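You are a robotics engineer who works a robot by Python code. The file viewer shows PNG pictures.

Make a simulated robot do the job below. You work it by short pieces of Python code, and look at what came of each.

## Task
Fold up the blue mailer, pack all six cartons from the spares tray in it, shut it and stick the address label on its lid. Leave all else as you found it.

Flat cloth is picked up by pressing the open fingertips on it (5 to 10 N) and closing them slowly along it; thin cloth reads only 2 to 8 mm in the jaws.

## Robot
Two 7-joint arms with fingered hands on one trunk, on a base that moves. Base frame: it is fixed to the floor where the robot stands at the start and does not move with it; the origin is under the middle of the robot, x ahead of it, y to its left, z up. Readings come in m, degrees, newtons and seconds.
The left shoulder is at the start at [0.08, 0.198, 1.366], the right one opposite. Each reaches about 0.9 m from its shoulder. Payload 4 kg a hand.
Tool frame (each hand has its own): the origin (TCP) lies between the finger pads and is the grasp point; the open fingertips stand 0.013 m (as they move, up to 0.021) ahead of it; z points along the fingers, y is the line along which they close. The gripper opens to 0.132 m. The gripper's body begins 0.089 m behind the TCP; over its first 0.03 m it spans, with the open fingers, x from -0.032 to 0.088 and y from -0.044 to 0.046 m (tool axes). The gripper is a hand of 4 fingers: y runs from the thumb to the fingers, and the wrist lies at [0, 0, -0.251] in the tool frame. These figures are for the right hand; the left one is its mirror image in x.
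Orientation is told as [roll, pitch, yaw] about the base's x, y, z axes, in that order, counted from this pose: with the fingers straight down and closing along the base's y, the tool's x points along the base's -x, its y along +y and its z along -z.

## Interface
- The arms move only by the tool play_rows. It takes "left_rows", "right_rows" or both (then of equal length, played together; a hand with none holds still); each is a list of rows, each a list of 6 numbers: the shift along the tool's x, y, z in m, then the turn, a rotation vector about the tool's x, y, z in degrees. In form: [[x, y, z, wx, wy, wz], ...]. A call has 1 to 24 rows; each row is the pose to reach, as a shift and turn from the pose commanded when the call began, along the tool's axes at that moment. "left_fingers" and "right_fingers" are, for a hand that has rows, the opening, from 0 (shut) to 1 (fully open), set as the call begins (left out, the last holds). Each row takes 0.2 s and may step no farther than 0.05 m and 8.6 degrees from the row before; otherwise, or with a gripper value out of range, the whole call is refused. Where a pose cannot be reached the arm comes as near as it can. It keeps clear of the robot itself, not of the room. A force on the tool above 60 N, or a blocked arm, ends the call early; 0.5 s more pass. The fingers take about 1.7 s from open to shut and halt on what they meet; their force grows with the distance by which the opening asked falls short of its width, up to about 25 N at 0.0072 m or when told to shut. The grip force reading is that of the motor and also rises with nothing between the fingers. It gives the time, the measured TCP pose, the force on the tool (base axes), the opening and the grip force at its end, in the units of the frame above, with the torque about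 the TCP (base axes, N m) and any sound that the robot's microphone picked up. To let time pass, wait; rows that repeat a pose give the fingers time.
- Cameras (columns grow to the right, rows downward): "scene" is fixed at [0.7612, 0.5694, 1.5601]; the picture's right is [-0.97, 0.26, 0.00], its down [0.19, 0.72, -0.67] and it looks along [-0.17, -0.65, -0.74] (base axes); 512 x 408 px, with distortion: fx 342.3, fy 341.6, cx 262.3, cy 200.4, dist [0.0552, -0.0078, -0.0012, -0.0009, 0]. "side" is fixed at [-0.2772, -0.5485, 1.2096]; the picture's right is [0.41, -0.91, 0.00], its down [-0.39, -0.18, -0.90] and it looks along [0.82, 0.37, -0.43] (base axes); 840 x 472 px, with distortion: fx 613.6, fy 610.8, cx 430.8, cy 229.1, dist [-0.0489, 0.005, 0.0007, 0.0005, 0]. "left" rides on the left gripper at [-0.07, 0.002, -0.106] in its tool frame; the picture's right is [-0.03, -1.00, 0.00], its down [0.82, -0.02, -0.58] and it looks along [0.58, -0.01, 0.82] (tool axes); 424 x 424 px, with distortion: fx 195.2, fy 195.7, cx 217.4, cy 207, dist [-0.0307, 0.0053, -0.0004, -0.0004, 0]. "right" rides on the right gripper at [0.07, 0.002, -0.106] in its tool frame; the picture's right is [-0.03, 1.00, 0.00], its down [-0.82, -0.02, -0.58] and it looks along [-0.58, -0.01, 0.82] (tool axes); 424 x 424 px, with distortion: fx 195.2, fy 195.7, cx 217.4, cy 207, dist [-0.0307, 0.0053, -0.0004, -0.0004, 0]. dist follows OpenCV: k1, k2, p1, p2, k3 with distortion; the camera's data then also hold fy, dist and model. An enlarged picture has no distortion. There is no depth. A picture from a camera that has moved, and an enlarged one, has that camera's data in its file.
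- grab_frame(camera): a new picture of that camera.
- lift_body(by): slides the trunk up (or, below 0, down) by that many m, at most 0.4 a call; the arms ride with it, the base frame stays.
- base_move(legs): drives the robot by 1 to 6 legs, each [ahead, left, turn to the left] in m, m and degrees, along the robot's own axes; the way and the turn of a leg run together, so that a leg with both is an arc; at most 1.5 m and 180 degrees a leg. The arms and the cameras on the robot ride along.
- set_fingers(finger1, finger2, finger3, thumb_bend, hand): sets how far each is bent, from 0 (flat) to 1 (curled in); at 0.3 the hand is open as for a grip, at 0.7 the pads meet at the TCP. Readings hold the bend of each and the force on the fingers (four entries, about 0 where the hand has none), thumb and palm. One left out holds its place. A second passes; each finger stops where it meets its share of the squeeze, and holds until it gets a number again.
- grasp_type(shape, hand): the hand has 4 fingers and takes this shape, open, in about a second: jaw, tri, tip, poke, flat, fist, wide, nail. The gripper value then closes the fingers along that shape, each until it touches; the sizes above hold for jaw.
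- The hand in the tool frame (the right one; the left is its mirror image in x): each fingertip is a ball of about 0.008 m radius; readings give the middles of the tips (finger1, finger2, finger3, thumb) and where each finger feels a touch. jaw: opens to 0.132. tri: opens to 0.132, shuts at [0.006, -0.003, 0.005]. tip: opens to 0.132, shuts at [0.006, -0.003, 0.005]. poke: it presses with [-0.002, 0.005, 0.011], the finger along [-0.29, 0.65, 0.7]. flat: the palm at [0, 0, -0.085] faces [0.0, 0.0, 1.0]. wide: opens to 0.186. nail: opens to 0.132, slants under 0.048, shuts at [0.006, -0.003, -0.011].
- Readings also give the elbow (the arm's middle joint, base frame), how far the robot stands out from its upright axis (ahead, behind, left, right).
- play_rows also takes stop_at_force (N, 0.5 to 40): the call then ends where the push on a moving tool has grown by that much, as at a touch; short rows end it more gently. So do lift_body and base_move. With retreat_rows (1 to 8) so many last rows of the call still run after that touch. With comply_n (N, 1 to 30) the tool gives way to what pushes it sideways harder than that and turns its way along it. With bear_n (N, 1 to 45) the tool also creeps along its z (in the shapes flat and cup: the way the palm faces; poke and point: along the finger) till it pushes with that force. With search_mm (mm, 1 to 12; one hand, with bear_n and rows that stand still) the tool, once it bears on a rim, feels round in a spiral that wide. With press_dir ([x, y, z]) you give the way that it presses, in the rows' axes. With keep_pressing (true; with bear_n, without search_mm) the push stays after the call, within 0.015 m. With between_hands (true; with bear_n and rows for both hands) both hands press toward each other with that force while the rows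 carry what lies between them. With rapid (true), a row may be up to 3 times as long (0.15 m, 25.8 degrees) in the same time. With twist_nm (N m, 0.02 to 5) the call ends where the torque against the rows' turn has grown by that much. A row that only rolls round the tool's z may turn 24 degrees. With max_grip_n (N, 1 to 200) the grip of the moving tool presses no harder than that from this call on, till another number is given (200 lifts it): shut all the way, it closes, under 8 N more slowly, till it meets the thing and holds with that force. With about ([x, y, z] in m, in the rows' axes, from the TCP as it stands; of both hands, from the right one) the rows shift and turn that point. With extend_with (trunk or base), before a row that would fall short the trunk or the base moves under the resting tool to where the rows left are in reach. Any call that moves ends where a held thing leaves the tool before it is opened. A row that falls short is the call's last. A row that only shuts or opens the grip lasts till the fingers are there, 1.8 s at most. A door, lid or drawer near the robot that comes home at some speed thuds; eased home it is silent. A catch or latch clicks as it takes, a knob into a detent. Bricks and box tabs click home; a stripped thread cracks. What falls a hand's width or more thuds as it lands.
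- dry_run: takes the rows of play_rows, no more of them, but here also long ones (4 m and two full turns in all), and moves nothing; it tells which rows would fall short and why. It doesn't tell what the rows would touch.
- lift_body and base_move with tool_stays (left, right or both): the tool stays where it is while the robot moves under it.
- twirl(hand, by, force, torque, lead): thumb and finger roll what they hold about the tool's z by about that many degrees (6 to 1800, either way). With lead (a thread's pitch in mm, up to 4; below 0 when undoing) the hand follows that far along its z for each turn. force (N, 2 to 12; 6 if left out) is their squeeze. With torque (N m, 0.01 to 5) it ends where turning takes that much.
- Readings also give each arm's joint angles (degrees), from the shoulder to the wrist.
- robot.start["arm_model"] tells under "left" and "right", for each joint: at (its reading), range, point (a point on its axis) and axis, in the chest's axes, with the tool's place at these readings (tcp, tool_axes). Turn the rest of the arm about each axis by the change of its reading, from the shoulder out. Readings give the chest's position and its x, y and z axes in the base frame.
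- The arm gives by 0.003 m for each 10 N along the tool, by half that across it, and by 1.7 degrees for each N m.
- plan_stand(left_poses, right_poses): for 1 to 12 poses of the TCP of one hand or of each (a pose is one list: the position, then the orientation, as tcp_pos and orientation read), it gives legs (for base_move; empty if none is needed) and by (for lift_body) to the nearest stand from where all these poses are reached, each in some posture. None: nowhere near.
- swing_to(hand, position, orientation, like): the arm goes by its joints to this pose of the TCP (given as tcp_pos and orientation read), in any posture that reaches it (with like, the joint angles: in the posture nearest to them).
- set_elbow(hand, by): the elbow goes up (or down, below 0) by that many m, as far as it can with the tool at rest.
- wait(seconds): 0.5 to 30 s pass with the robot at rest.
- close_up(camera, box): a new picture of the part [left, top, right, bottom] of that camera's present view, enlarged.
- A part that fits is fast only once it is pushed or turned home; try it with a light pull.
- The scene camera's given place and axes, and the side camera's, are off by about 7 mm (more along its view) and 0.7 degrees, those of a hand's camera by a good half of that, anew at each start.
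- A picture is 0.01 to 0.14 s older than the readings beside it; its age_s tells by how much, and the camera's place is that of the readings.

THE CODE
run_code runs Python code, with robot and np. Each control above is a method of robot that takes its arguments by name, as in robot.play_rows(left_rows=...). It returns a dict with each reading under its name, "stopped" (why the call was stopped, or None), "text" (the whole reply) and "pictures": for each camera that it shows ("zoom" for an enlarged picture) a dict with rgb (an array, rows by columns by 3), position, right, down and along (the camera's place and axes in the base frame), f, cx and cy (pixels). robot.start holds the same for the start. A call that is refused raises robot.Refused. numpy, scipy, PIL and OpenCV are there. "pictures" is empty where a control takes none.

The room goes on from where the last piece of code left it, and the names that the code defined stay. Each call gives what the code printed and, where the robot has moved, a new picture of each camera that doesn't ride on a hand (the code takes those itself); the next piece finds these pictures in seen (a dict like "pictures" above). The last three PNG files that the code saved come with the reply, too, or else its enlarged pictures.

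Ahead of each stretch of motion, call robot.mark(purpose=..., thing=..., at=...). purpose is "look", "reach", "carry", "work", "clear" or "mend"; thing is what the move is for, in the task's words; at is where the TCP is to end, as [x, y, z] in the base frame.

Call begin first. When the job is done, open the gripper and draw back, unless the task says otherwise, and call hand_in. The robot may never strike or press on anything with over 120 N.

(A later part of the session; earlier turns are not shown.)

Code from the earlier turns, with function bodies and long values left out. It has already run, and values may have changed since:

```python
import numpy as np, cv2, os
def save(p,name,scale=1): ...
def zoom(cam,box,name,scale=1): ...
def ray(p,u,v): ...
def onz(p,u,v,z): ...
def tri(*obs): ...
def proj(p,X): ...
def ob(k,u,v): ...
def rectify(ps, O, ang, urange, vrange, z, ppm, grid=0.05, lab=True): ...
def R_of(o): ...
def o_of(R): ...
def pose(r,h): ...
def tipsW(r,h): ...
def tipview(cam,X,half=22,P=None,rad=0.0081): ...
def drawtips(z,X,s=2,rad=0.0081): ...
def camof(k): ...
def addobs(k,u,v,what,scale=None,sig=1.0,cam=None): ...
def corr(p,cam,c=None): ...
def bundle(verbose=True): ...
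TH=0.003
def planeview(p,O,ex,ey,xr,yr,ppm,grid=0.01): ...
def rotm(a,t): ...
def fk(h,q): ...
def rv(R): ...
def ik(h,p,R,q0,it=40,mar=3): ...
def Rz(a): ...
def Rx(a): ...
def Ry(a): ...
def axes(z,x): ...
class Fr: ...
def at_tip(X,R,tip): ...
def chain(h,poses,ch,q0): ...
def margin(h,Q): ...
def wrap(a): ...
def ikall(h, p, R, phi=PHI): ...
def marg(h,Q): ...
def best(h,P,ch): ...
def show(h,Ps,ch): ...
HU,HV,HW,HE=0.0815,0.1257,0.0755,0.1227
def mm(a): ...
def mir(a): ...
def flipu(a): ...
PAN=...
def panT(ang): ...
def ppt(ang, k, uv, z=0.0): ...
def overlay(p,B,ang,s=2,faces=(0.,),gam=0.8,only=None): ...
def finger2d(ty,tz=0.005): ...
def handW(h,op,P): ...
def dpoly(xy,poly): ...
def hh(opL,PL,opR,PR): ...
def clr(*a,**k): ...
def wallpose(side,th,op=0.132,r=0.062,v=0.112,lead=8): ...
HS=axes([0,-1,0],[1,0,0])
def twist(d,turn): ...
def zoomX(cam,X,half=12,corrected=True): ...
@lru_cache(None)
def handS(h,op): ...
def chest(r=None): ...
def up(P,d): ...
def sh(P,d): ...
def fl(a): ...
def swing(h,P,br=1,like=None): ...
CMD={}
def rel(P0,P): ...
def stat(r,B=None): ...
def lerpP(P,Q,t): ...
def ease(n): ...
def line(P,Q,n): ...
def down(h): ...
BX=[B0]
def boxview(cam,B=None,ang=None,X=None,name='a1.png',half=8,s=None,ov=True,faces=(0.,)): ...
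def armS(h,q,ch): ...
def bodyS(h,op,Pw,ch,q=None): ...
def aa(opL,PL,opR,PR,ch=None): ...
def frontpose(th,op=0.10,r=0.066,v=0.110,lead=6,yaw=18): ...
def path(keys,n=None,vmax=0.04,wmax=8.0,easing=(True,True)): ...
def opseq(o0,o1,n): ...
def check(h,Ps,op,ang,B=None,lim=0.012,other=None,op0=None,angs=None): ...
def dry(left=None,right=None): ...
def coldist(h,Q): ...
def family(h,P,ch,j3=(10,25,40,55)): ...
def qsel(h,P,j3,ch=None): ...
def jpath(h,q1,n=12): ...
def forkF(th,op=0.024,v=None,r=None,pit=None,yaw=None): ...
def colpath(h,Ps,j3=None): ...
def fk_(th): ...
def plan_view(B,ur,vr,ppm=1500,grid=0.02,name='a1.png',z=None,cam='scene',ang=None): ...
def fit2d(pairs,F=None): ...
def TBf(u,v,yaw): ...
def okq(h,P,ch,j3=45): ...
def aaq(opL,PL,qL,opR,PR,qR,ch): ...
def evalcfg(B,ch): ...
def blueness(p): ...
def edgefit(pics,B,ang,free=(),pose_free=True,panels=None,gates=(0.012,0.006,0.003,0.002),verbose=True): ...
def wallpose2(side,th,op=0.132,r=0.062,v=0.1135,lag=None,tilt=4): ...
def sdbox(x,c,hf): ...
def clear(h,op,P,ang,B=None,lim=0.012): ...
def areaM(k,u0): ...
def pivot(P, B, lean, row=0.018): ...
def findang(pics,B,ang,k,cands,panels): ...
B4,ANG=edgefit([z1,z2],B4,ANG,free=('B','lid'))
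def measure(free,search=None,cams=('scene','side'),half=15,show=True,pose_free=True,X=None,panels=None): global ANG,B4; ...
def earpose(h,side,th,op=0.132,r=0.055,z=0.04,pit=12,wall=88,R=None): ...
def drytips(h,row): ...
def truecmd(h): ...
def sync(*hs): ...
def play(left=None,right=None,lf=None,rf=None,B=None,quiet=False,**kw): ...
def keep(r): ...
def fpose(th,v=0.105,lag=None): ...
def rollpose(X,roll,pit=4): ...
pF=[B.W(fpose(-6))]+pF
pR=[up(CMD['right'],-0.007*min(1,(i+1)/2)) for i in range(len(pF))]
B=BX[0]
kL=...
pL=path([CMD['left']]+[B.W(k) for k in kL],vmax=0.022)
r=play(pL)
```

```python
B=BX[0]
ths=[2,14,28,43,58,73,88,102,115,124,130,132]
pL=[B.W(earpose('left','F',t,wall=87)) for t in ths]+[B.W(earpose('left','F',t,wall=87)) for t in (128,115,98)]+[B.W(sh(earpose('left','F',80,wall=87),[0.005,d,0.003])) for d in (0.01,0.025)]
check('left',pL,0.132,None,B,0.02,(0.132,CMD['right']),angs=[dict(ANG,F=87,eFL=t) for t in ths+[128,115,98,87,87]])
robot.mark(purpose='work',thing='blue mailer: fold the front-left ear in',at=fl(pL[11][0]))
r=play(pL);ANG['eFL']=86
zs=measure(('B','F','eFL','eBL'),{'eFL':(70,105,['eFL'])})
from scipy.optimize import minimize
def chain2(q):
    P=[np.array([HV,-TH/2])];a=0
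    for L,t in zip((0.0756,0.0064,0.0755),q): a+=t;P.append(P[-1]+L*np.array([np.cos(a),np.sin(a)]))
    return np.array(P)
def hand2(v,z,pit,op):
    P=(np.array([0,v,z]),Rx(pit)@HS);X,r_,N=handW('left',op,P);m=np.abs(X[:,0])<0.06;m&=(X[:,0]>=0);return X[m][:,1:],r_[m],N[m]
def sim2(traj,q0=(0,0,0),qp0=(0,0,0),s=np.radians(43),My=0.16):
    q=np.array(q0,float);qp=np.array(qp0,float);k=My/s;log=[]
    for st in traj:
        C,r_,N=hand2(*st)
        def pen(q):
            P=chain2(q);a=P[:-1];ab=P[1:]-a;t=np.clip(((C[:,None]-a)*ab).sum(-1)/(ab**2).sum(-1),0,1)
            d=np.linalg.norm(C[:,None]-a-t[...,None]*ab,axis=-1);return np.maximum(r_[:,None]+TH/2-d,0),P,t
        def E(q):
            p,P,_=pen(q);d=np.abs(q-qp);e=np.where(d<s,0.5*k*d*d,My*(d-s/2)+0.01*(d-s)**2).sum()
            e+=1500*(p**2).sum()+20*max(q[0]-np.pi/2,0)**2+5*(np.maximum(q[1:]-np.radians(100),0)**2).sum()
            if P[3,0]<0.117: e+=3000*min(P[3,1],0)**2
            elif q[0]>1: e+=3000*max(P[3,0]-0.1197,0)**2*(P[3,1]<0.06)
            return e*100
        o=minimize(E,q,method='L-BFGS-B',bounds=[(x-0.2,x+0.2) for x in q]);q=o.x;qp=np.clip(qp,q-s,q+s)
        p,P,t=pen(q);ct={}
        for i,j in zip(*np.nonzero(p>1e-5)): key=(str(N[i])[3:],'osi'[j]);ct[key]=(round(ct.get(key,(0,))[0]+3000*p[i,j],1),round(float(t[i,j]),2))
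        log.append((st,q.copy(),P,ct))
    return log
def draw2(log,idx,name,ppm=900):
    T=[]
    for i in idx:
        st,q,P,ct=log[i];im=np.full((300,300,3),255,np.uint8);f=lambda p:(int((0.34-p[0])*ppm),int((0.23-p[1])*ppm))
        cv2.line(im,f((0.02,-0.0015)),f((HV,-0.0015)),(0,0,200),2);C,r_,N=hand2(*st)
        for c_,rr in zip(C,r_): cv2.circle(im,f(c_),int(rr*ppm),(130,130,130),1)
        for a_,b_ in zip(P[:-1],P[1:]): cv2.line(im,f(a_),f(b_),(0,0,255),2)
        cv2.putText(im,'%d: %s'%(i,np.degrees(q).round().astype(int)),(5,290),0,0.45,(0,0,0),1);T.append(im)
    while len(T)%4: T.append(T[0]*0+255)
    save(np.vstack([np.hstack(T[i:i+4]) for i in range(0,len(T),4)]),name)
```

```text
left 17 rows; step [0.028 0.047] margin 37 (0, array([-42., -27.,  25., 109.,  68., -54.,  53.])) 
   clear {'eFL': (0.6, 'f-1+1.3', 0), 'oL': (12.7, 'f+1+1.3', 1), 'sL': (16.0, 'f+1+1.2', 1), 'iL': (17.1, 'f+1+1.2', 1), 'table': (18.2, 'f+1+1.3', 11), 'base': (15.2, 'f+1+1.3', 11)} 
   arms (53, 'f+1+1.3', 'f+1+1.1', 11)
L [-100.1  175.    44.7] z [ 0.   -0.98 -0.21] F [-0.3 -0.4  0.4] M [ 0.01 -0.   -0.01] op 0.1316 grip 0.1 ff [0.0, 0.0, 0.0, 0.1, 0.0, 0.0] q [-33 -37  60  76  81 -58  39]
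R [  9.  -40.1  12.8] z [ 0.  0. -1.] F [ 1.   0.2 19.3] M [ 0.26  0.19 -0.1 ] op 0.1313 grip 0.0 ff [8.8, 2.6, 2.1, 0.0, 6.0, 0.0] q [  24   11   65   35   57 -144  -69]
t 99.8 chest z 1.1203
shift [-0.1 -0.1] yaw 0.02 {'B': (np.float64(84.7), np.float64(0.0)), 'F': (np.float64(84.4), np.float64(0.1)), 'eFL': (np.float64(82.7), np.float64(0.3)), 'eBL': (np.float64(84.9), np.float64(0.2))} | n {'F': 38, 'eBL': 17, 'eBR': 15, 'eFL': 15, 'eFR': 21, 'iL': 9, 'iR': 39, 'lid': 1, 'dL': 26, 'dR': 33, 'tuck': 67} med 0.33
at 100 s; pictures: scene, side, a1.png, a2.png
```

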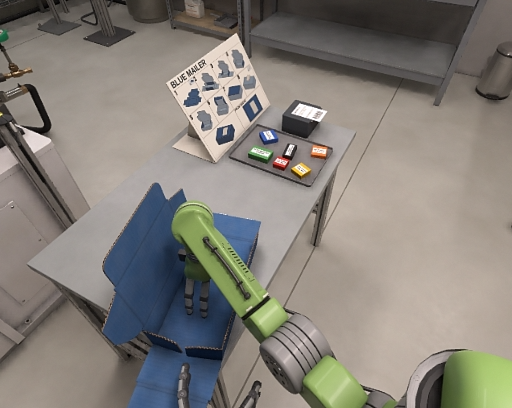

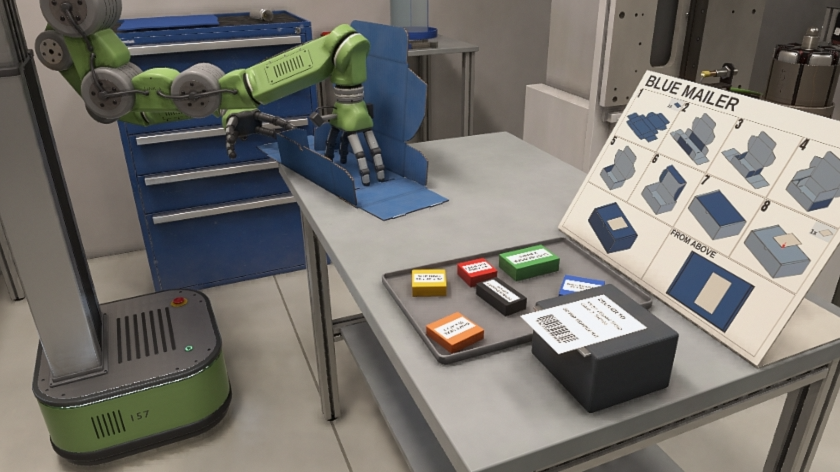

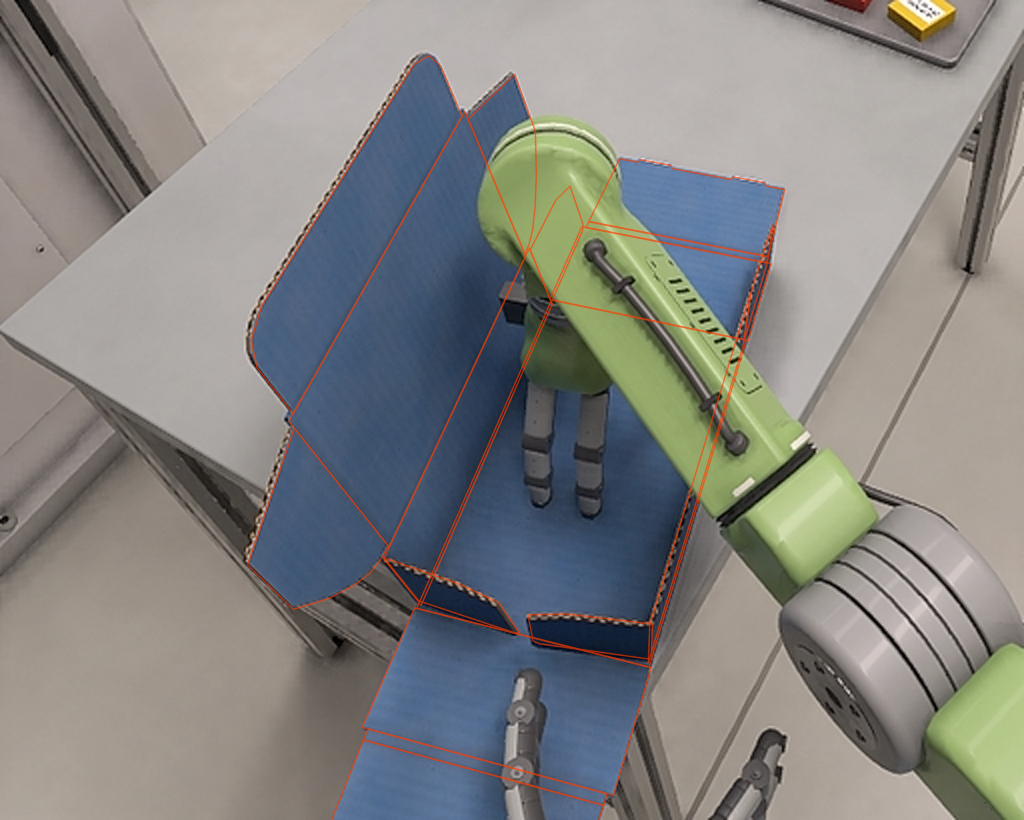

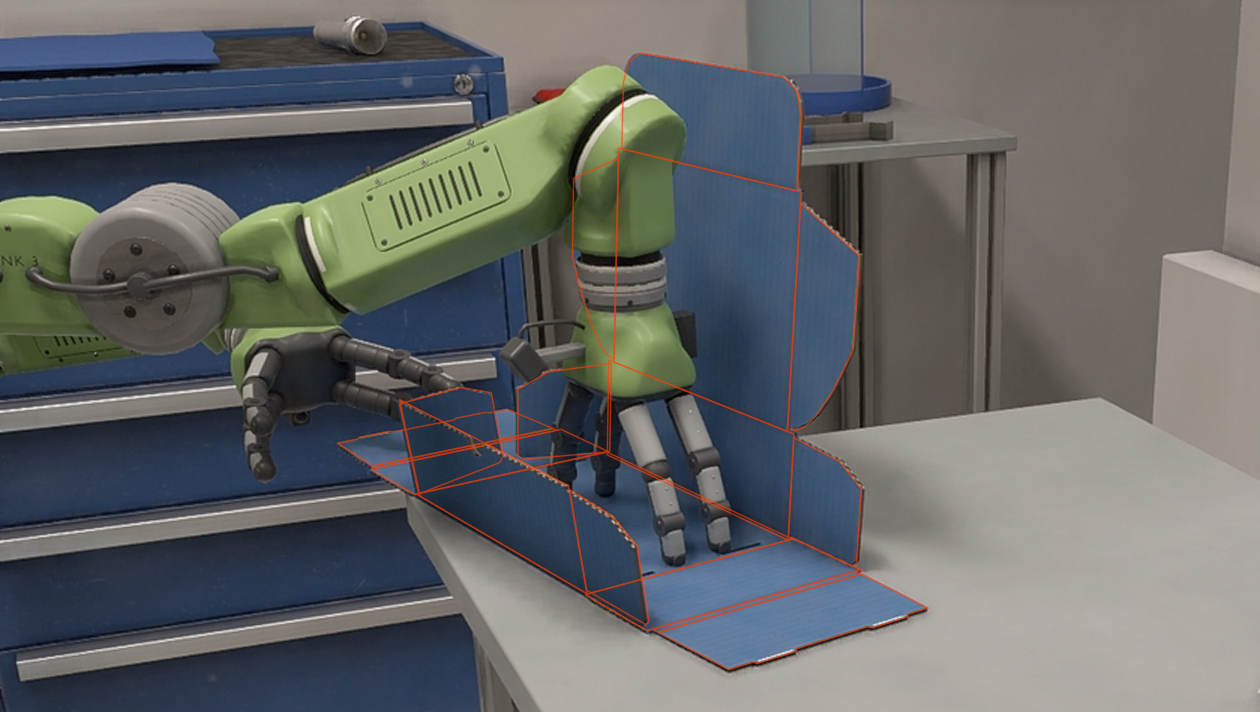

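```python
def st_from(tip,vz,pit,op):
    # tip=+1 upper/inner pair, -1 lower/outer pair at (v,z)
    p,R=at_tip([0,vz[0],vz[1]],Rx(pit)@HS,[0,tip*(op/2+0.008),0.005]);return (p[1],p[2],pit,op)
def interp_traj(keys,ns):
    out=[]
    for a_,b_,n in zip(keys[:-1],keys[1:],ns): out+=[tuple(np.array(a_)+(np.array(b_)-np.array(a_))*t) for t in np.arange(1,n+1)/n]
    return [(a_,b_,c_,round(d_,3)) for a_,b_,c_,d_ in out]
OP=0.044
def arc(al,r,off): a=np.radians(al);return (HV+r*np.cos(a)+off*np.sin(a),-TH/2+r*np.sin(a)-off*np.cos(a))
KS=[st_from(1,(0.225,-0.040),0,OP)]+[st_from(1,arc(al,r,off),pit,OP) for al,r,off,pit in [(10,.099,.03,0),(25,.098,.024,0),(40,.10,.017,2),(55,.104,.012,5),(70,.11,.011,9)]]
KS+=[st_from(-1,(0.148,0.055),14,OP),st_from(-1,(0.136,0.058),25,OP),st_from(-1,(0.1345,0.060),45,OP),st_from(-1,(0.1345,0.060),65,OP),st_from(-1,(0.1345,0.054),85,OP),st_from(-1,(0.1345,0.03),90,OP),st_from(-1,(0.1345,0.022),90,0.028),st_from(-1,(0.1345,0.018),90,0.008)]
NS=[6]*13;tr=interp_traj(KS,NS);log=sim2(tr)
for i in range(2,len(log),3): print(i,np.round(log[i][0],3),np.degrees(log[i][1]).round(),log[i][3])
draw2(log,list(range(5,len(log),6))+[0],'a1.png')
```

```text
2 [ 0.232 -0.057  0.     0.044] [2. 1. 1.] {('+1.0', 'i'): (np.float64(0.1), 0.91)}
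5 [ 0.233 -0.044  0.     0.044] [6. 3. 2.] {('+1.0', 'i'): (np.float64(0.0), 0.94)}
8 [ 0.232 -0.028  0.     0.044] [12.  4.  4.] {('+1.1', 'i'): (np.float64(0.4), 0.48)}
11 [ 0.23  -0.012  0.     0.044] [-0. -0. -0.] {}
14 [0.224 0.004 1.    0.044] [-0. -0. -0.] {}
17 [0.219 0.02  2.    0.044] [1. 0. 0.] {}
20 [0.211 0.034 3.5   0.044] [10.  1. -0.] {('-1.3', 's'): (np.float64(0.2), 0.93), ('-1.3', 'i'): (np.float64(0.2), 0.0)}
23 [0.203 0.047 5.    0.044] [21.  0.  0.] {('-1.3', 'o'): (np.float64(0.5), 1.0), ('-1.3', 's'): (np.float64(0.6), 0.11)}
26 [0.193 0.058 7.    0.044] [31. -0. -0.] {('-1.3', 'o'): (np.float64(1.6), 0.95)}
29 [0.183 0.069 9.    0.044] [42. -0. -0.] {('-1.3', 'o'): (np.float64(2.3), 0.92)}
32 [ 0.164  0.077 11.5    0.044] [58. -8. -7.] {('+1.0', 'i'): (np.float64(0.5), 1.0), ('-1.3', 'o'): (np.float64(3.4), 0.82)}
35 [ 0.146  0.085 14.     0.044] [ 76. -16. -16.] {('+1.0', 'i'): (np.float64(1.3), 1.0), ('-1.3', 'o'): (np.float64(3.8), 0.8)}
38 [ 0.137  0.086 19.5    0.044] [ 82. -17. -16.] {('+1.0', 'i'): (np.float64(1.2), 1.0), ('-1.3', 'o'): (np.float64(4.0), 0.79)}
41 [ 0.128  0.087 25.     0.044] [ 88. -17. -16.] {('+1.0', 'i'): (np.float64(1.3), 1.0), ('-1.3', 'o'): (np.float64(3.8), 0.79)}
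44 [ 0.122  0.086 35.     0.044] [ 89. -12. -12.] {('+1.0', 'i'): (np.float64(0.7), 1.0), ('-1.3', 'o'): (np.float64(3.8), 0.8)}
47 [ 0.117  0.085 45.     0.044] [90. -7. -7.] {('+1.0', 'i'): (np.float64(1.1), 1.0), ('-1.3', 'o'): (np.float64(3.2), 0.81)}
50 [ 0.113  0.081 55.     0.044] [90. -3. -3.] {('+1.0', 'i'): (np.float64(0.2), 1.0), ('-1.3', 'o'): (np.float64(2.9), 0.81)}
53 [ 0.109  0.077 65.     0.044] [90.  0.  0.] {('-1.3', 'o'): (np.float64(2.7), 0.81)}
56 [ 0.107  0.069 75.     0.044] [90.  4.  4.] {('-1.3', 'o'): (np.float64(2.2), 0.77), ('m', 'i'): (np.float64(0.3), 1.0)}
59 [ 0.105  0.062 85.     0.044] [90. 12. 13.] {('-1.3', 'o'): (np.float64(4.1), 0.73), ('m', 'i'): (np.float64(5.4), 1.0)}
62 [ 0.105  0.048 87.5    0.044] [90. 26. 25.] {('+1.0', 'i'): (np.float64(44.6), 0.9), ('-1.3', 'o'): (np.float64(2.4), 0.57)}
65 [ 0.105  0.035 90.     0.044] [90. 33. 30.] {('+1.0', 'i'): (np.float64(44.2), 0.83), ('-1.3', 'o'): (np.float64(2.5), 0.42)}
68 [ 0.109  0.031 90.     0.036] [90. 34. 31.] {('+1.0', 'i'): (np.float64(44.2), 0.75), ('-1.3', 'o'): (np.float64(2.5), 0.36)}
71 [ 0.113  0.027 90.     0.028] [90. 35. 32.] {('+1.0', 'i'): (np.float64(44.3), 0.66), ('-1.3', 'o'): (np.float64(2.5), 0.31)}
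74 [ 0.118  0.025 90.     0.018] [90. 29. 27.] {('+1.0', 'i'): (np.float64(45.9), 0.59), ('-1.3', 'o'): (np.float64(2.6), 0.28)}
77 [ 0.123  0.023 90.     0.008] [90. 28. 27.] {('+1.0', 'i'): (np.float64(46.6), 0.5), ('-1.3', 'o'): (np.float64(2.6), 0.26), ('m', 'i'): (np.float64(0.9), 0.7)}
at 100 s; pictures: a1.png
```

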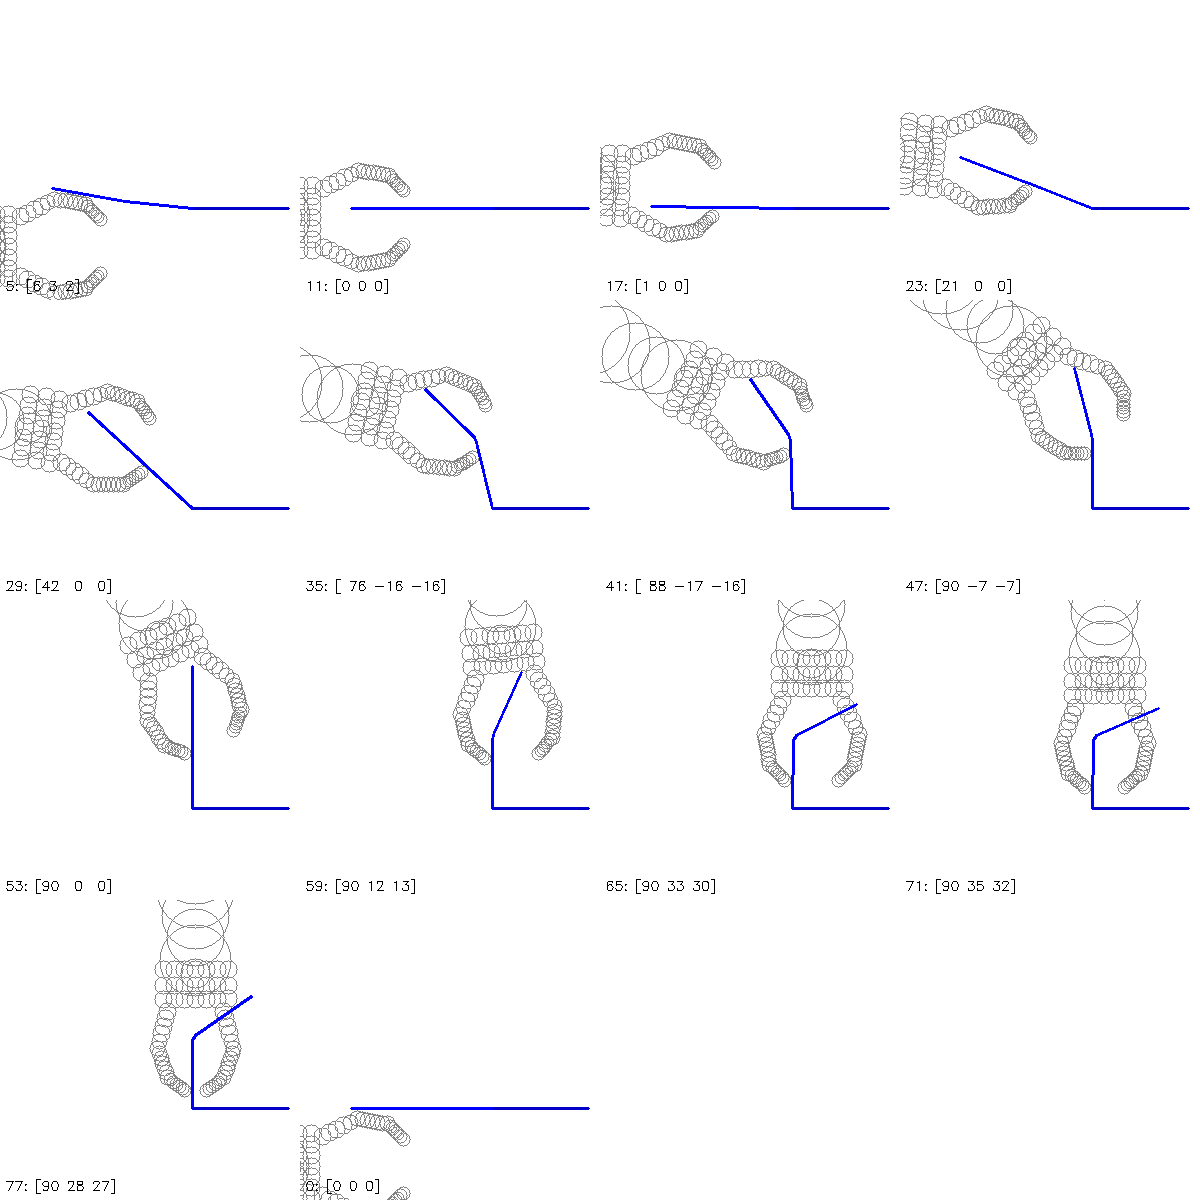

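```python
import inspect
def sim2(traj,q0=(0,0,0),qp0=(0,0,0),s=np.radians(43),My=0.16,mu=0.0):
    q=np.array(q0,float);qp=np.array(qp0,float);k=My/s;log=[]
    for st in traj:
        C,r_,N=hand2(*st);P0=chain2(q);near=np.linalg.norm(C[:,None]-np.linspace(P0[:-1],P0[1:],8).reshape(-1,2),axis=-1).min(1)<r_+0.025;C,r_,N=C[near],r_[near],N[near]
        def pen(q):
            P=chain2(q);a=P[:-1];ab=P[1:]-a;t=np.clip(((C[:,None]-a)*ab).sum(-1)/(ab**2).sum(-1),0,1)
            d=np.linalg.norm(C[:,None]-a-t[...,None]*ab,axis=-1);return np.maximum(r_[:,None]+TH/2-d,0),P,t
        def E(q):
            p,P,_=pen(q);d=np.abs(q-qp);e=np.where(d<s,0.5*k*d*d,My*(d-s/2)+0.01*(d-s)**2).sum()
            e+=2000*(p**2).sum()+20*max(q[0]-np.pi/2,0)**2+5*(np.maximum(q[1:]-np.radians(100),0)**2).sum()
            if P[3,0]<0.117: e+=3000*min(P[3,1],0)**2
            elif q[0]>1: e+=3000*max(P[3,0]-0.1197,0)**2*(P[3,1]<0.06)
            return e*100
        for it in range(12):
            o=minimize(E,q,method='L-BFGS-B',bounds=[(x-0.015,x+0.015) for x in q]);dq=np.abs(o.x-q).max();q=o.x;qp=np.clip(qp,q-s,q+s)
            if dq<0.0145: break
        p,P,t=pen(q);ct={}
        for i,j in zip(*np.nonzero(p>1e-5)): key=str(N[i])[3:]+'osi'[j];ct[key]=(round(float(ct.get(key,(0,))[0]+4000*p[i,j]),1),round(float(t[i,j]),2))
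        log.append((st,q.copy(),P,ct))
    return log
NS=[16]*13;tr=interp_traj(KS,NS);log=sim2(tr)
for i in range(7,len(log),8): print(i,np.round(log[i][0],3),np.degrees(log[i][1]).round(),log[i][3])
draw2(log,list(range(15,len(log),16))+[0],'a1.png')
```

```text
7 [ 0.232 -0.057  0.     0.044] [2. 1. 1.] {'+1.0i': (0.1, 0.91)}
15 [ 0.233 -0.044  0.     0.044] [6. 3. 2.] {}
23 [ 0.232 -0.028  0.     0.044] [12.  4.  4.] {'+1.1i': (0.4, 0.48)}
31 [ 0.23  -0.012  0.     0.044] [18.  7.  6.] {'+1.1i': (0.6, 0.51)}
39 [0.224 0.004 1.    0.044] [24.  9.  8.] {'+1.1i': (0.8, 0.51)}
47 [0.219 0.02  2.    0.044] [32.  9.  7.] {'+1.2i': (0.8, 0.28), '+1.3i': (0.3, 0.23)}
55 [0.211 0.034 3.5   0.044] [41. 10.  8.] {'+1.3i': (1.6, 0.24)}
63 [0.203 0.047 5.    0.044] [48. 12.  9.] {'+1.3i': (1.6, 0.28)}
71 [0.193 0.058 7.    0.044] [56. 13. 10.] {'+1.3i': (1.6, 0.3)}
79 [0.183 0.069 9.    0.044] [62. 14. 12.] {'+1.3i': (1.6, 0.36)}
87 [ 0.164  0.077 11.5    0.044] [73. 14. 12.] {'+1.3i': (1.6, 0.36)}
95 [ 0.146  0.085 14.     0.044] [81. 16. 13.] {'+1.3i': (1.5, 0.43)}
103 [ 0.137  0.086 19.5    0.044] [87. 16. 13.] {'+1.3i': (1.5, 0.42)}
111 [ 0.128  0.087 25.     0.044] [90. 20. 17.] {'+1.3i': (1.9, 0.44)}
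119 [ 0.122  0.086 35.     0.044] [90. 28. 24.] {'+1.3i': (2.6, 0.45)}
127 [ 0.117  0.085 45.     0.044] [90. 35. 30.] {'+1.3i': (3.1, 0.48), '-1.3o': (2.4, 0.81)}
135 [ 0.113  0.081 55.     0.044] [90. 42. 37.] {'+1.3i': (3.7, 0.5), '-1.3o': (1.6, 0.81)}
143 [ 0.109  0.077 65.     0.044] [90. 54. 38.] {'+1.3i': (3.6, 0.53), '-1.3o': (2.7, 0.81)}
151 [ 0.107  0.069 75.     0.044] [90. 69. 38.] {'+1.3i': (3.4, 0.56), '-1.3o': (1.8, 0.77)}
159 [ 0.105  0.062 85.     0.044] [90. 82. 39.] {'+1.3i': (3.1, 0.61), '-1.3o': (3.3, 0.73)}
167 [ 0.105  0.048 87.5    0.044] [90. 93. 39.] {'+1.3i': (2.8, 0.7), '-1.3o': (3.5, 0.57)}
175 [ 0.105  0.035 90.     0.044] [ 90. 100.  42.] {'+1.3i': (2.5, 0.82), '-1.3o': (4.4, 0.42)}
183 [ 0.109  0.031 90.     0.036] [ 89. 100.  50.] {'+1.3i': (2.7, 0.8), '-1.3o': (5.8, 0.37)}
191 [ 0.113  0.027 90.     0.028] [ 88. 100.  59.] {'+1.3i': (2.7, 0.79), '-1.3o': (7.2, 0.32)}
199 [ 0.118  0.025 90.     0.018] [ 87. 100.  69.] {'+1.3i': (2.8, 0.76), '-1.3o': (8.5, 0.29)}
207 [ 0.123  0.023 90.     0.008] [86. 98. 81.] {'+1.3i': (2.6, 0.75), '-1.3o': (9.4, 0.27)}
at 100 s; pictures: a1.png
```

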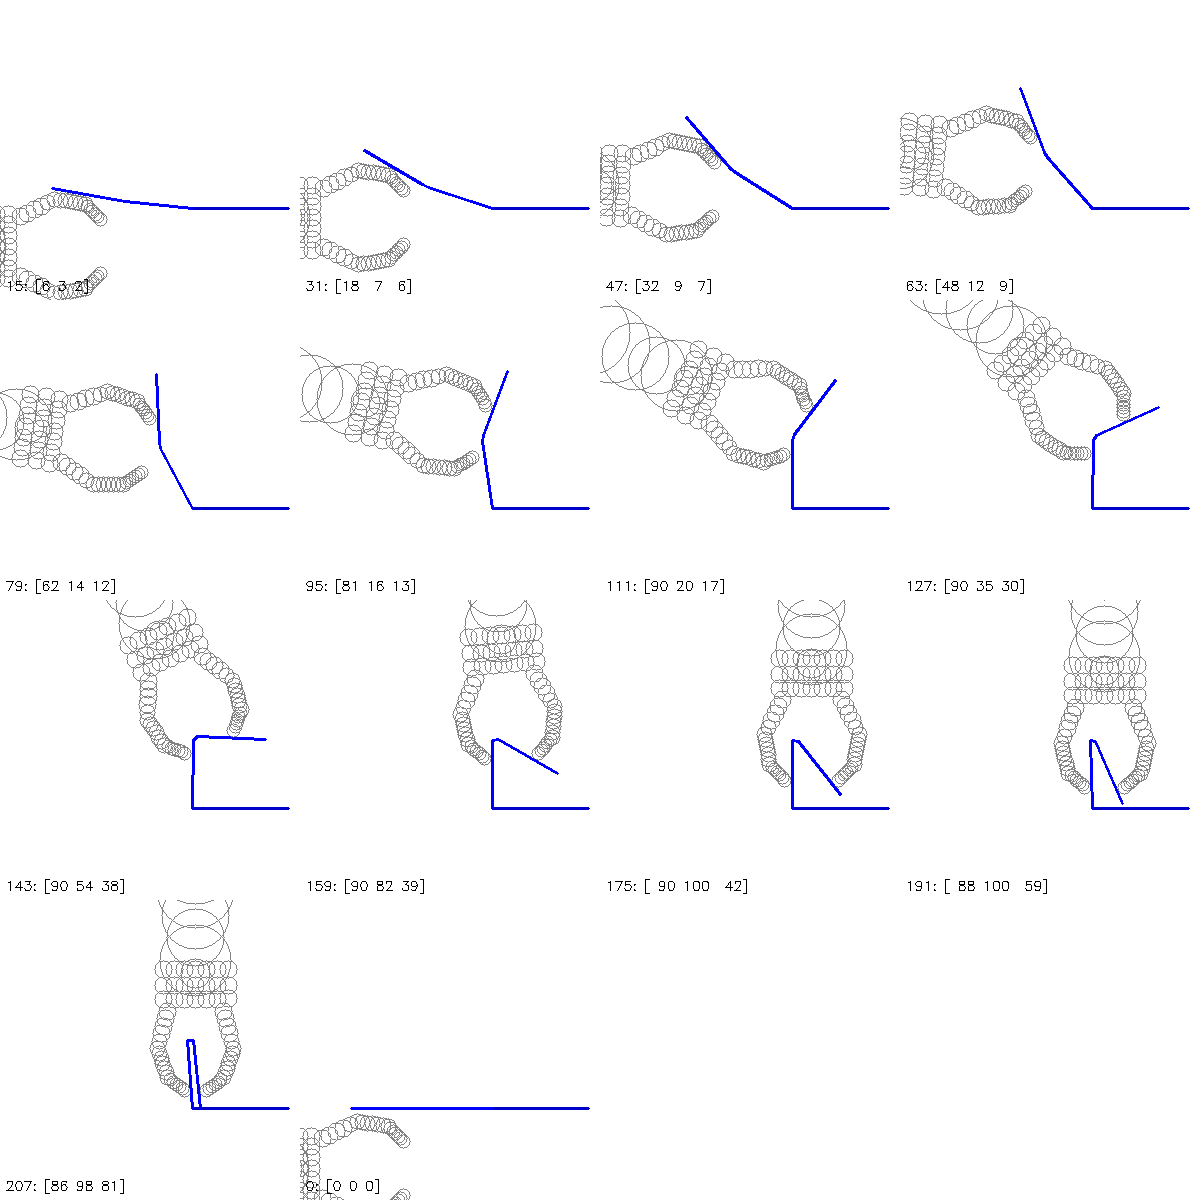

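```python
B=BX[0]
KS=[st_from(1,vz,0,OP) for vz in [(0.296,-0.022),(0.262,-0.016),(0.243,0.01)]]+[st_from(1,arc(al,r,off),pit,OP) for al,r,off,pit in [(30,.11,.02,1),(43,.106,.014,3),(57,.107,.012,6),(71,.111,.011,9)]]
KS+=[st_from(-1,vz,pit,OP) for vz,pit in [((0.146,0.055),14),((0.134,0.058),25),((0.1328,0.060),45),((0.1328,0.060),65),((0.1328,0.054),85),((0.1335,0.032),90)]]
KS2=[st_from(-1,(0.134,0.027),90,0.028),st_from(-1,(0.1345,0.026),90,0.008)]
log=sim2(interp_traj(KS+KS2,[14]*(len(KS)+1)))
for i in range(13,len(log),14): print(i,np.round(log[i][0],3),np.degrees(log[i][1]).round(),log[i][3])
def sidepose(h,st,u=0.):
    v,z,pit,op=st
    return (np.array([u,v,z]),Rx(pit)@HS) if h=='left' else (np.array([u,-v,z]),Rx(-pit)@axes([0,1,0],[-1,0,0]))
cl=B.L(CMD['left']);S0_=sidepose('left',KS[0])
kL=[cl,(np.array([-0.07,0.25,0.062]),lerpP(cl,S0_,0.4)[1]),(np.array([-0.02,0.312,0.03]),lerpP(cl,S0_,0.75)[1]),sh(S0_,[0,0.012,0.005]),S0_]
pA=path([B.W(k) for k in kL],vmax=0.045,easing=(True,False))
check('left',pA,OP,ANG,B,0.03,(0.132,CMD['right']),0.132);print(colpath('left',pA,50))
pB=path([B.W(sidepose('left',k)) for k in KS[:9]],vmax=0.022,easing=(False,True))
CMDs=CMD['left'];CMD['left']=pA[-1];A0_={k:v for k,v in ANG.items()}
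check('left',pB,OP,dict(ANG,oL=-90),B,0.03,(0.132,CMD['right']));print(colpath('left',pB,50))
pC=path([B.W(sidepose('left',k)) for k in KS[8:]],vmax=0.012,wmax=7);CMD['left']=pB[-1]
check('left',pC,OP,dict(ANG,oL=-90),B,0.03,(0.132,CMD['right']));print(colpath('left',pC,50));CMD['left']=CMDs
dry((pA+pB+pC)[1::2][:24])
```

```text
13 [ 0.267 -0.046  0.     0.044] [3. 2. 2.] {'+1.1i': (0.1, 1.0)}
27 [ 0.248 -0.02   0.     0.044] [12.  5.  5.] {'+1.1i': (0.3, 0.72)}
41 [0.236 0.006 1.    0.044] [21.  9.  8.] {'+1.1i': (0.6, 0.67)}
55 [0.219 0.031 3.    0.044] [35. 11.  9.] {'+1.3i': (1.4, 0.31)}
69 [0.202 0.052 6.    0.044] [49. 13. 10.] {'+1.3i': (1.6, 0.32)}
83 [0.182 0.071 9.    0.044] [62. 15. 12.] {'+1.3i': (1.6, 0.38)}
97 [ 0.144  0.085 14.     0.044] [82. 16. 13.] {'+1.3i': (1.5, 0.43)}
111 [ 0.126  0.087 25.     0.044] [90. 21. 18.] {'+1.3i': (1.9, 0.45), '-1.3o': (4.2, 0.79)}
125 [ 0.115  0.085 45.     0.044] [91. 35. 31.] {'+1.3i': (3.1, 0.49), '-1.3o': (7.4, 0.81)}
139 [ 0.108  0.077 65.     0.044] [91. 53. 38.] {'+1.3i': (3.5, 0.54), '-1.3o': (7.7, 0.81)}
153 [ 0.103  0.062 85.     0.044] [91. 80. 39.] {'+1.3i': (3.1, 0.63), '-1.3o': (8.4, 0.73)}
167 [ 0.104  0.037 90.     0.044] [ 90. 100.  40.] {'+1.3i': (2.5, 0.8), '-1.3o': (7.3, 0.44)}
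181 [ 0.112  0.032 90.     0.028] [ 89. 100.  57.] {'+1.3i': (3.0, 0.72), '-1.3o': (6.6, 0.38)}
195 [ 0.123  0.031 90.     0.008] [86. 93. 85.] {'+1.3i': (1.8, 0.65), '-1.2o': (0.1, 0.41), '-1.3o': (11.6, 0.37)}
left 13 rows; step [0.037 7.745] margin 36 (5, array([-16., -23.,  24., 106.,  94., -75.,   4.])) 
   clear {'oL': (25.6, 'f+1+1.3', 0), 'sL': (28.7, 'f+1+1.2', 0), 'iL': (7.1, 'f+1-1.3', 7)} 
   arms (92, 'f-1-1.3', 'arm1', 0)
[135, 132, 128, 122, 116, 108, 100, 94, 91, 93, 94, 100, 111]
left 13 rows; step [0.021 5.961] margin 45 (0, array([ -7., -17.,  38.,  56., 119., -86., -79.])) 
   clear {'eBL': (-4.7, 'f+1-1.3', 12), 'eFL': (-7.3, 'f-1-1.3', 12)} 
   arms (89, 'f+1+1.3', 'f-1+1.0', 12)
[116, 120, 120, 120, 121, 124, 126, 131, 136, 142, 149, 154, 157]
left 13 rows; step [0.011 6.683] margin 23 (12, array([ -47.,   59.,   17.,   25.,   44., -126.,   14.])) 
   clear {'eBL': (-6.0, 'f+1-1.3', 4), 'eFL': (-8.2, 'f-1-1.3', 2), 'base': (23.7, 'f+1+1.3', 12), 'oL': (25.8, 'f+1-1.3', 12), 'table': (26.7, 'f+1+1.3', 12)} 
   arms (14, 'f+1+1.1', 'f-1+1.1', 12)
[158, 164, 172, 179, 187, 196, 204, 215, 227, 242, 246, 247, 249]
DRY: every row is in reach
left fingertips at the last pose, as now bent (base frame): [[0.793, 0.19, 0.798], [0.825, 0.174, 0.799], [0.894, 0.304, 0.796], [0.862, 0.322, 0.796]]
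at 100 s; pictures: scene, side
```

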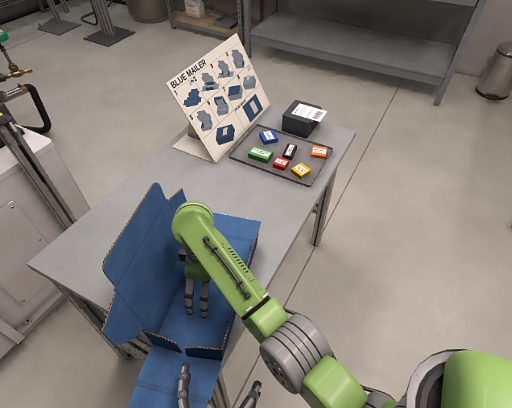

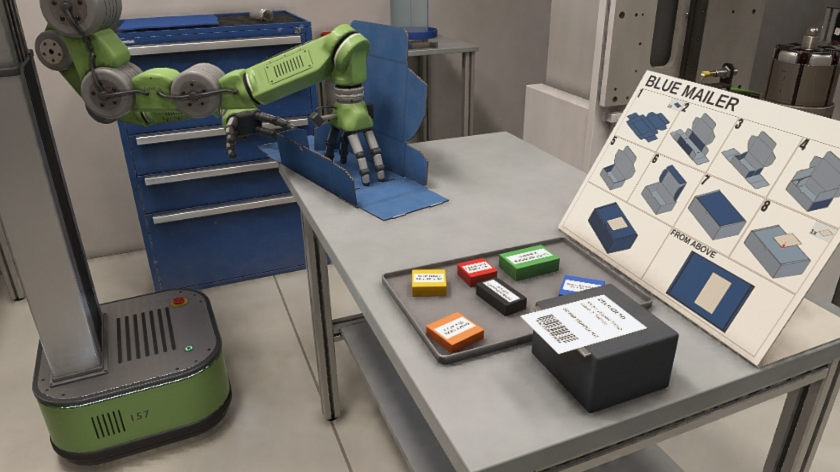

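```python
import inspect, time
print(len(pA),len(pB),len(pC),OP)
print(KS)
print(KS2)
print(ANG)
for c in ['scene','side']:
    r=robot.grab_frame(camera=c)
    from PIL import Image
    Image.fromarray(r['pictures'][c]['rgb']).save(c+'.png')
```

```text
13 13 13 0.044
[(np.float64(0.301), np.float64(-0.052), 0, 0.044), (np.float64(0.267), np.float64(-0.046), 0, 0.044), (np.float64(0.248), np.float64(-0.019999999999999997), 0, 0.044), (np.float64(0.2364856050851887), np.float64(0.006271323101805899), 1, 0.044), (np.float64(0.21933469577356823), np.float64(0.030855668082533958), 3, 0.044), (np.float64(0.20214888693682398), np.float64(0.05238906780527011), 6, 0.044), (np.float64(0.18187024513051953), np.float64(0.07102283429984246), 9, 0.044), (np.float64(0.14359382176338994), np.float64(0.08531848126627824), 14, 0.044), (np.float64(0.12585299108296227), np.float64(0.087302324919803), 25, 0.044), (np.float64(0.11512233047033632), np.float64(0.08474873734152916), 45, 0.044), (np.float64(0.107723857697604), np.float64(0.07721008678740424), 65, 0.044), (np.float64(0.10334993777098593), np.float64(0.061595645772888466), 85, 0.044), (np.float64(0.10350000000000001), np.float64(0.037000000000000005), 90, 0.044)]
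[(np.float64(0.11200000000000002), np.float64(0.03200000000000001), 90, 0.028), (np.float64(0.12250000000000001), np.float64(0.031), 90, 0.008)]
{'B': np.float64(84.71888924874195), 'eFL': np.float64(82.67534646769533), 'lid': np.float64(-0.29313083715528154), 'eBL': np.float64(84.85289284874257), 'F': np.float64(84.3684371747707)}
at 100 s; pictures: scene.png, side.png
```

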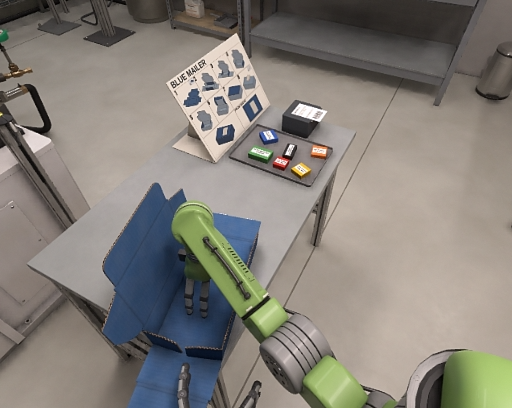

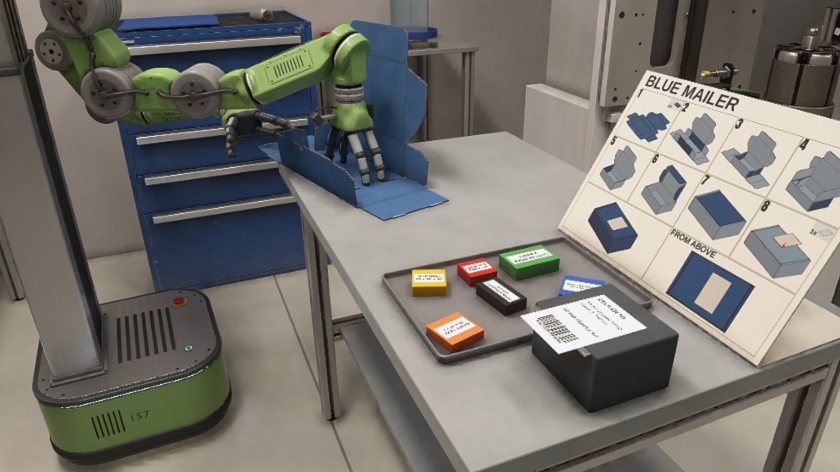

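```python
print(PAN)
for P in pA+pB+pC:
    p,R=BX[0].L(P);print((p*1000).round(1),R[:,2].round(2))
```

```text
{'base': (None, array([[-0.0815, -0.1257],
       [ 0.0815, -0.1257],
       [ 0.0815,  0.1257],
       [-0.0815,  0.1257]]), None, None), 'B': ('base', array([[ 0.0815, -0.1227],
       [ 0.157 , -0.1227],
       [ 0.157 ,  0.1227],
       [ 0.0815,  0.1227]]), [0.0815, 0], [0, -1]), 'F': ('base', array([[-0.0815, -0.1227],
       [-0.157 , -0.1227],
       [-0.157 ,  0.1227],
       [-0.0815,  0.1227]]), [-0.0815, 0], [0, 1]), 'eBL': ('B', array([[0.0843, 0.1227],
       [0.0843, 0.196 ],
       [0.088 , 0.2   ],
       [0.139 , 0.2   ],
       [0.151 , 0.175 ],
       [0.1545, 0.1227]]), [0, 0.1227], [1, 0]), 'eBR': ('B', array([[ 0.0843, -0.1227],
       [ 0.0843, -0.196 ],
       [ 0.088 , -0.2   ],
       [ 0.139 , -0.2   ],
       [ 0.151 , -0.175 ],
       [ 0.1545, -0.1227]]), [0, -0.1227], [-1, 0]), 'eFL': ('F', array([[-0.0843,  0.1227],
       [-0.0843,  0.196 ],
       [-0.088 ,  0.2   ],
       [-0.139 ,  0.2   ],
       [-0.151 ,  0.175 ],
       [-0.1545,  0.1227]]), [0, 0.1227], [1, 0]), 'eFR': ('F', array([[-0.0843, -0.1227],
       [-0.0843, -0.196 ],
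       [-0.088 , -0.2   ],
       [-0.139 , -0.2   ],
       [-0.151 , -0.175 ],
       [-0.1545, -0.1227]]), [0, -0.1227], [-1, 0]), 'oL': ('base', array([[-0.083 ,  0.1257],
       [ 0.083 ,  0.1257],
       [ 0.083 ,  0.2013],
       [-0.083 ,  0.2013]]), [0, 0.1257], [1, 0]), 'sL': ('oL', array([[-0.079 ,  0.2013],
       [ 0.079 ,  0.2013],
       [ 0.079 ,  0.2077],
       [-0.079 ,  0.2077]]), [0, 0.2013], [1, 0]), 'iL': ('sL', array([[-0.079 ,  0.2077],
       [ 0.079 ,  0.2077],
       [ 0.076 ,  0.2807],
       [ 0.059 ,  0.2807],
       [ 0.057 ,  0.284 ],
       [ 0.029 ,  0.284 ],
       [ 0.027 ,  0.2807],
       [-0.027 ,  0.2807],
       [-0.029 ,  0.284 ],
       [-0.057 ,  0.284 ],
       [-0.059 ,  0.2807],
       [-0.076 ,  0.2807]]), [0, 0.2077], [1, 0]), 'oR': ('base', array([[-0.083 , -0.1257],
       [ 0.083 , -0.1257],
       [ 0.083 , -0.2013],
       [-0.083 , -0.2013]]), [0, -0.1257], [-1, 0]), 'sR': ('oR', array([[-0.079 , -0.2013],
       [ 0.079 , -0.2013],
       [ 0.079 , -0.2077],
       [-0.079 , -0.2077]]), [0, -0.2013], [-1, 0]), 'iR': ('sR', array([[-0.079 , -0.2077],
       [ 0.079 , -0.2077],
       [ 0.076 , -0.2807],
       [ 0.059 , -0.2807],
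       [ 0.057 , -0.284 ],
       [ 0.029 , -0.284 ],
       [ 0.027 , -0.2807],
       [-0.027 , -0.2807],
       [-0.029 , -0.284 ],
       [-0.057 , -0.284 ],
       [-0.059 , -0.2807],
       [-0.076 , -0.2807]]), [0, -0.2077], [-1, 0]), 'lid': ('B', array([[ 0.157 , -0.115 ],
       [ 0.3165, -0.115 ],
       [ 0.3165,  0.115 ],
       [ 0.157 ,  0.115 ]]), [0.157, 0], [0, -1]), 'dL': ('lid', array([[0.159, 0.115],
       [0.16 , 0.124],
       [0.165, 0.135],
       [0.176, 0.147],
       [0.196, 0.163],
       [0.226, 0.181],
       [0.286, 0.181],
       [0.309, 0.115]]), [0, 0.115], [1, 0]), 'dR': ('lid', array([[ 0.159, -0.115],
       [ 0.16 , -0.124],
       [ 0.165, -0.135],
       [ 0.176, -0.147],
       [ 0.196, -0.163],
       [ 0.226, -0.181],
       [ 0.286, -0.181],
       [ 0.309, -0.115]]), [0, -0.115], [-1, 0]), 'tuck': ('lid', array([[ 0.3165, -0.1105],
       [ 0.363 , -0.1105],
       [ 0.378 , -0.104 ],
       [ 0.3855, -0.088 ],
       [ 0.3855,  0.088 ],
       [ 0.378 ,  0.104 ],
       [ 0.363 ,  0.1105],
       [ 0.3165,  0.1105]]), [0.3165, 0], [0, -1])}
[-99.1 182.8  48.7] [ 0.01 -0.98 -0.2 ]
[-95.6 194.7  53.8] [ 0.01 -0.98 -0.19]
[-90.  210.4  58.4] [ 0.03 -0.98 -0.17]
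[-83.1 226.   60.9] [ 0.03 -0.99 -0.16]
[-75.  241.6  61.9] [ 0.04 -0.99 -0.14]
[-64.7 258.2  61.3] [ 0.04 -0.99 -0.12]
[-50.6 278.2  55.9] [ 0.04 -0.99 -0.1 ]
[-36.1 296.5  46.8] [ 0.04 -1.   -0.08]
[-24.8 308.4  36.4] [ 0.04 -1.   -0.06]
[-17.7 313.2  25.5] [ 0.03 -1.   -0.04]
[-11.6 315.6   7.7] [ 0.02 -1.   -0.02]
[ -5.2 316.5 -19. ] [ 0.01 -1.   -0.01]
[  0. 301. -52.] [-0. -1.  0.]
[ -0.  280.1 -49.8] [ 0. -1. -0.]
[  0.  261.1 -41.6] [-0. -1.  0.]
[ -0.  250.  -23.7] [ 0. -1.  0.]
[ -0.  241.3  -4.5] [-0.   -1.   -0.01]
[  0.  231.6  14.2] [-0.   -1.   -0.03]
[  0.  219.1  31.2] [ 0.   -1.   -0.05]
[ -0.  206.2  47.8] [-0.   -1.   -0.09]
[  0.  191.8  63.3] [-0.   -0.99 -0.13]
[ -0.  174.4  74.9] [-0.   -0.99 -0.17]
[ -0.  154.7  82.6] [-0.   -0.98 -0.2 ]
[ -0.  136.1  86.4] [-0.   -0.95 -0.3 ]
[ -0.  128.9  87.2] [-0.   -0.92 -0.38]
[ -0.  125.9  87.3] [ 0.   -0.91 -0.42]
[ -0.  124.2  87.2] [ 0.   -0.89 -0.46]
[  0.  121.3  86.8] [ 0.   -0.84 -0.54]
[  0.  117.8  85.8] [ 0.   -0.77 -0.63]
[  0.  114.7  84.5] [-0.   -0.69 -0.72]
[  0.  111.8  82.5] [ 0.   -0.61 -0.8 ]
[  0.  109.3  79.8] [-0.   -0.51 -0.86]
[ -0.  107.4  76.7] [-0.   -0.41 -0.91]
[ -0.  105.7  73.2] [-0.   -0.3  -0.96]
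[  0.  104.1  68.4] [-0.   -0.18 -0.98]
[  0.  103.4  59.7] [-0.   -0.07 -1.  ]
[ -0.  103.4  48.2] [-0.   -0.03 -1.  ]
[  0.  103.4  40.9] [ 0.   -0.01 -1.  ]
[  0.  103.5  37. ] [-0. -0. -1.]
at 100 s; pictures: none, as the robot has not moved
```

```python
robot.mark(purpose='reach', thing='left side wall of the blue mailer', at=[float(x) for x in pA[-1][0]])
r=play(left=pA, lf=OP)
p=robot.grab_frame(camera='left')['pictures']['left'];Image.fromarray(p['rgb']).resize((848,848)).save('l.png')
```

```text
L [ -0.6 300.1 -51.7] z [ 0.   -1.    0.01] F [ 0.7 -0.3 -1.5] M [ 0.01 -0.   -0.02] op 0.0439 grip 0.2 ff [0.1, 0.0, 0.1, 0.1, 0.1, 0.1] q [ -3 -13  25  67 119 -90 -75]
R [  9.2 -40.   12.7] z [ 0.  0. -1.] F [ 0.5  0.1 19.4] M [ 0.23  0.14 -0.09] op 0.131 grip 0.0 ff [7.7, 3.2, 3.5, 0.0, 4.7, 0.0] q [  24   10   65   35   57 -144  -69]
t 103.0 chest z 1.1203
at 103 s; pictures: scene, side, l.png
```

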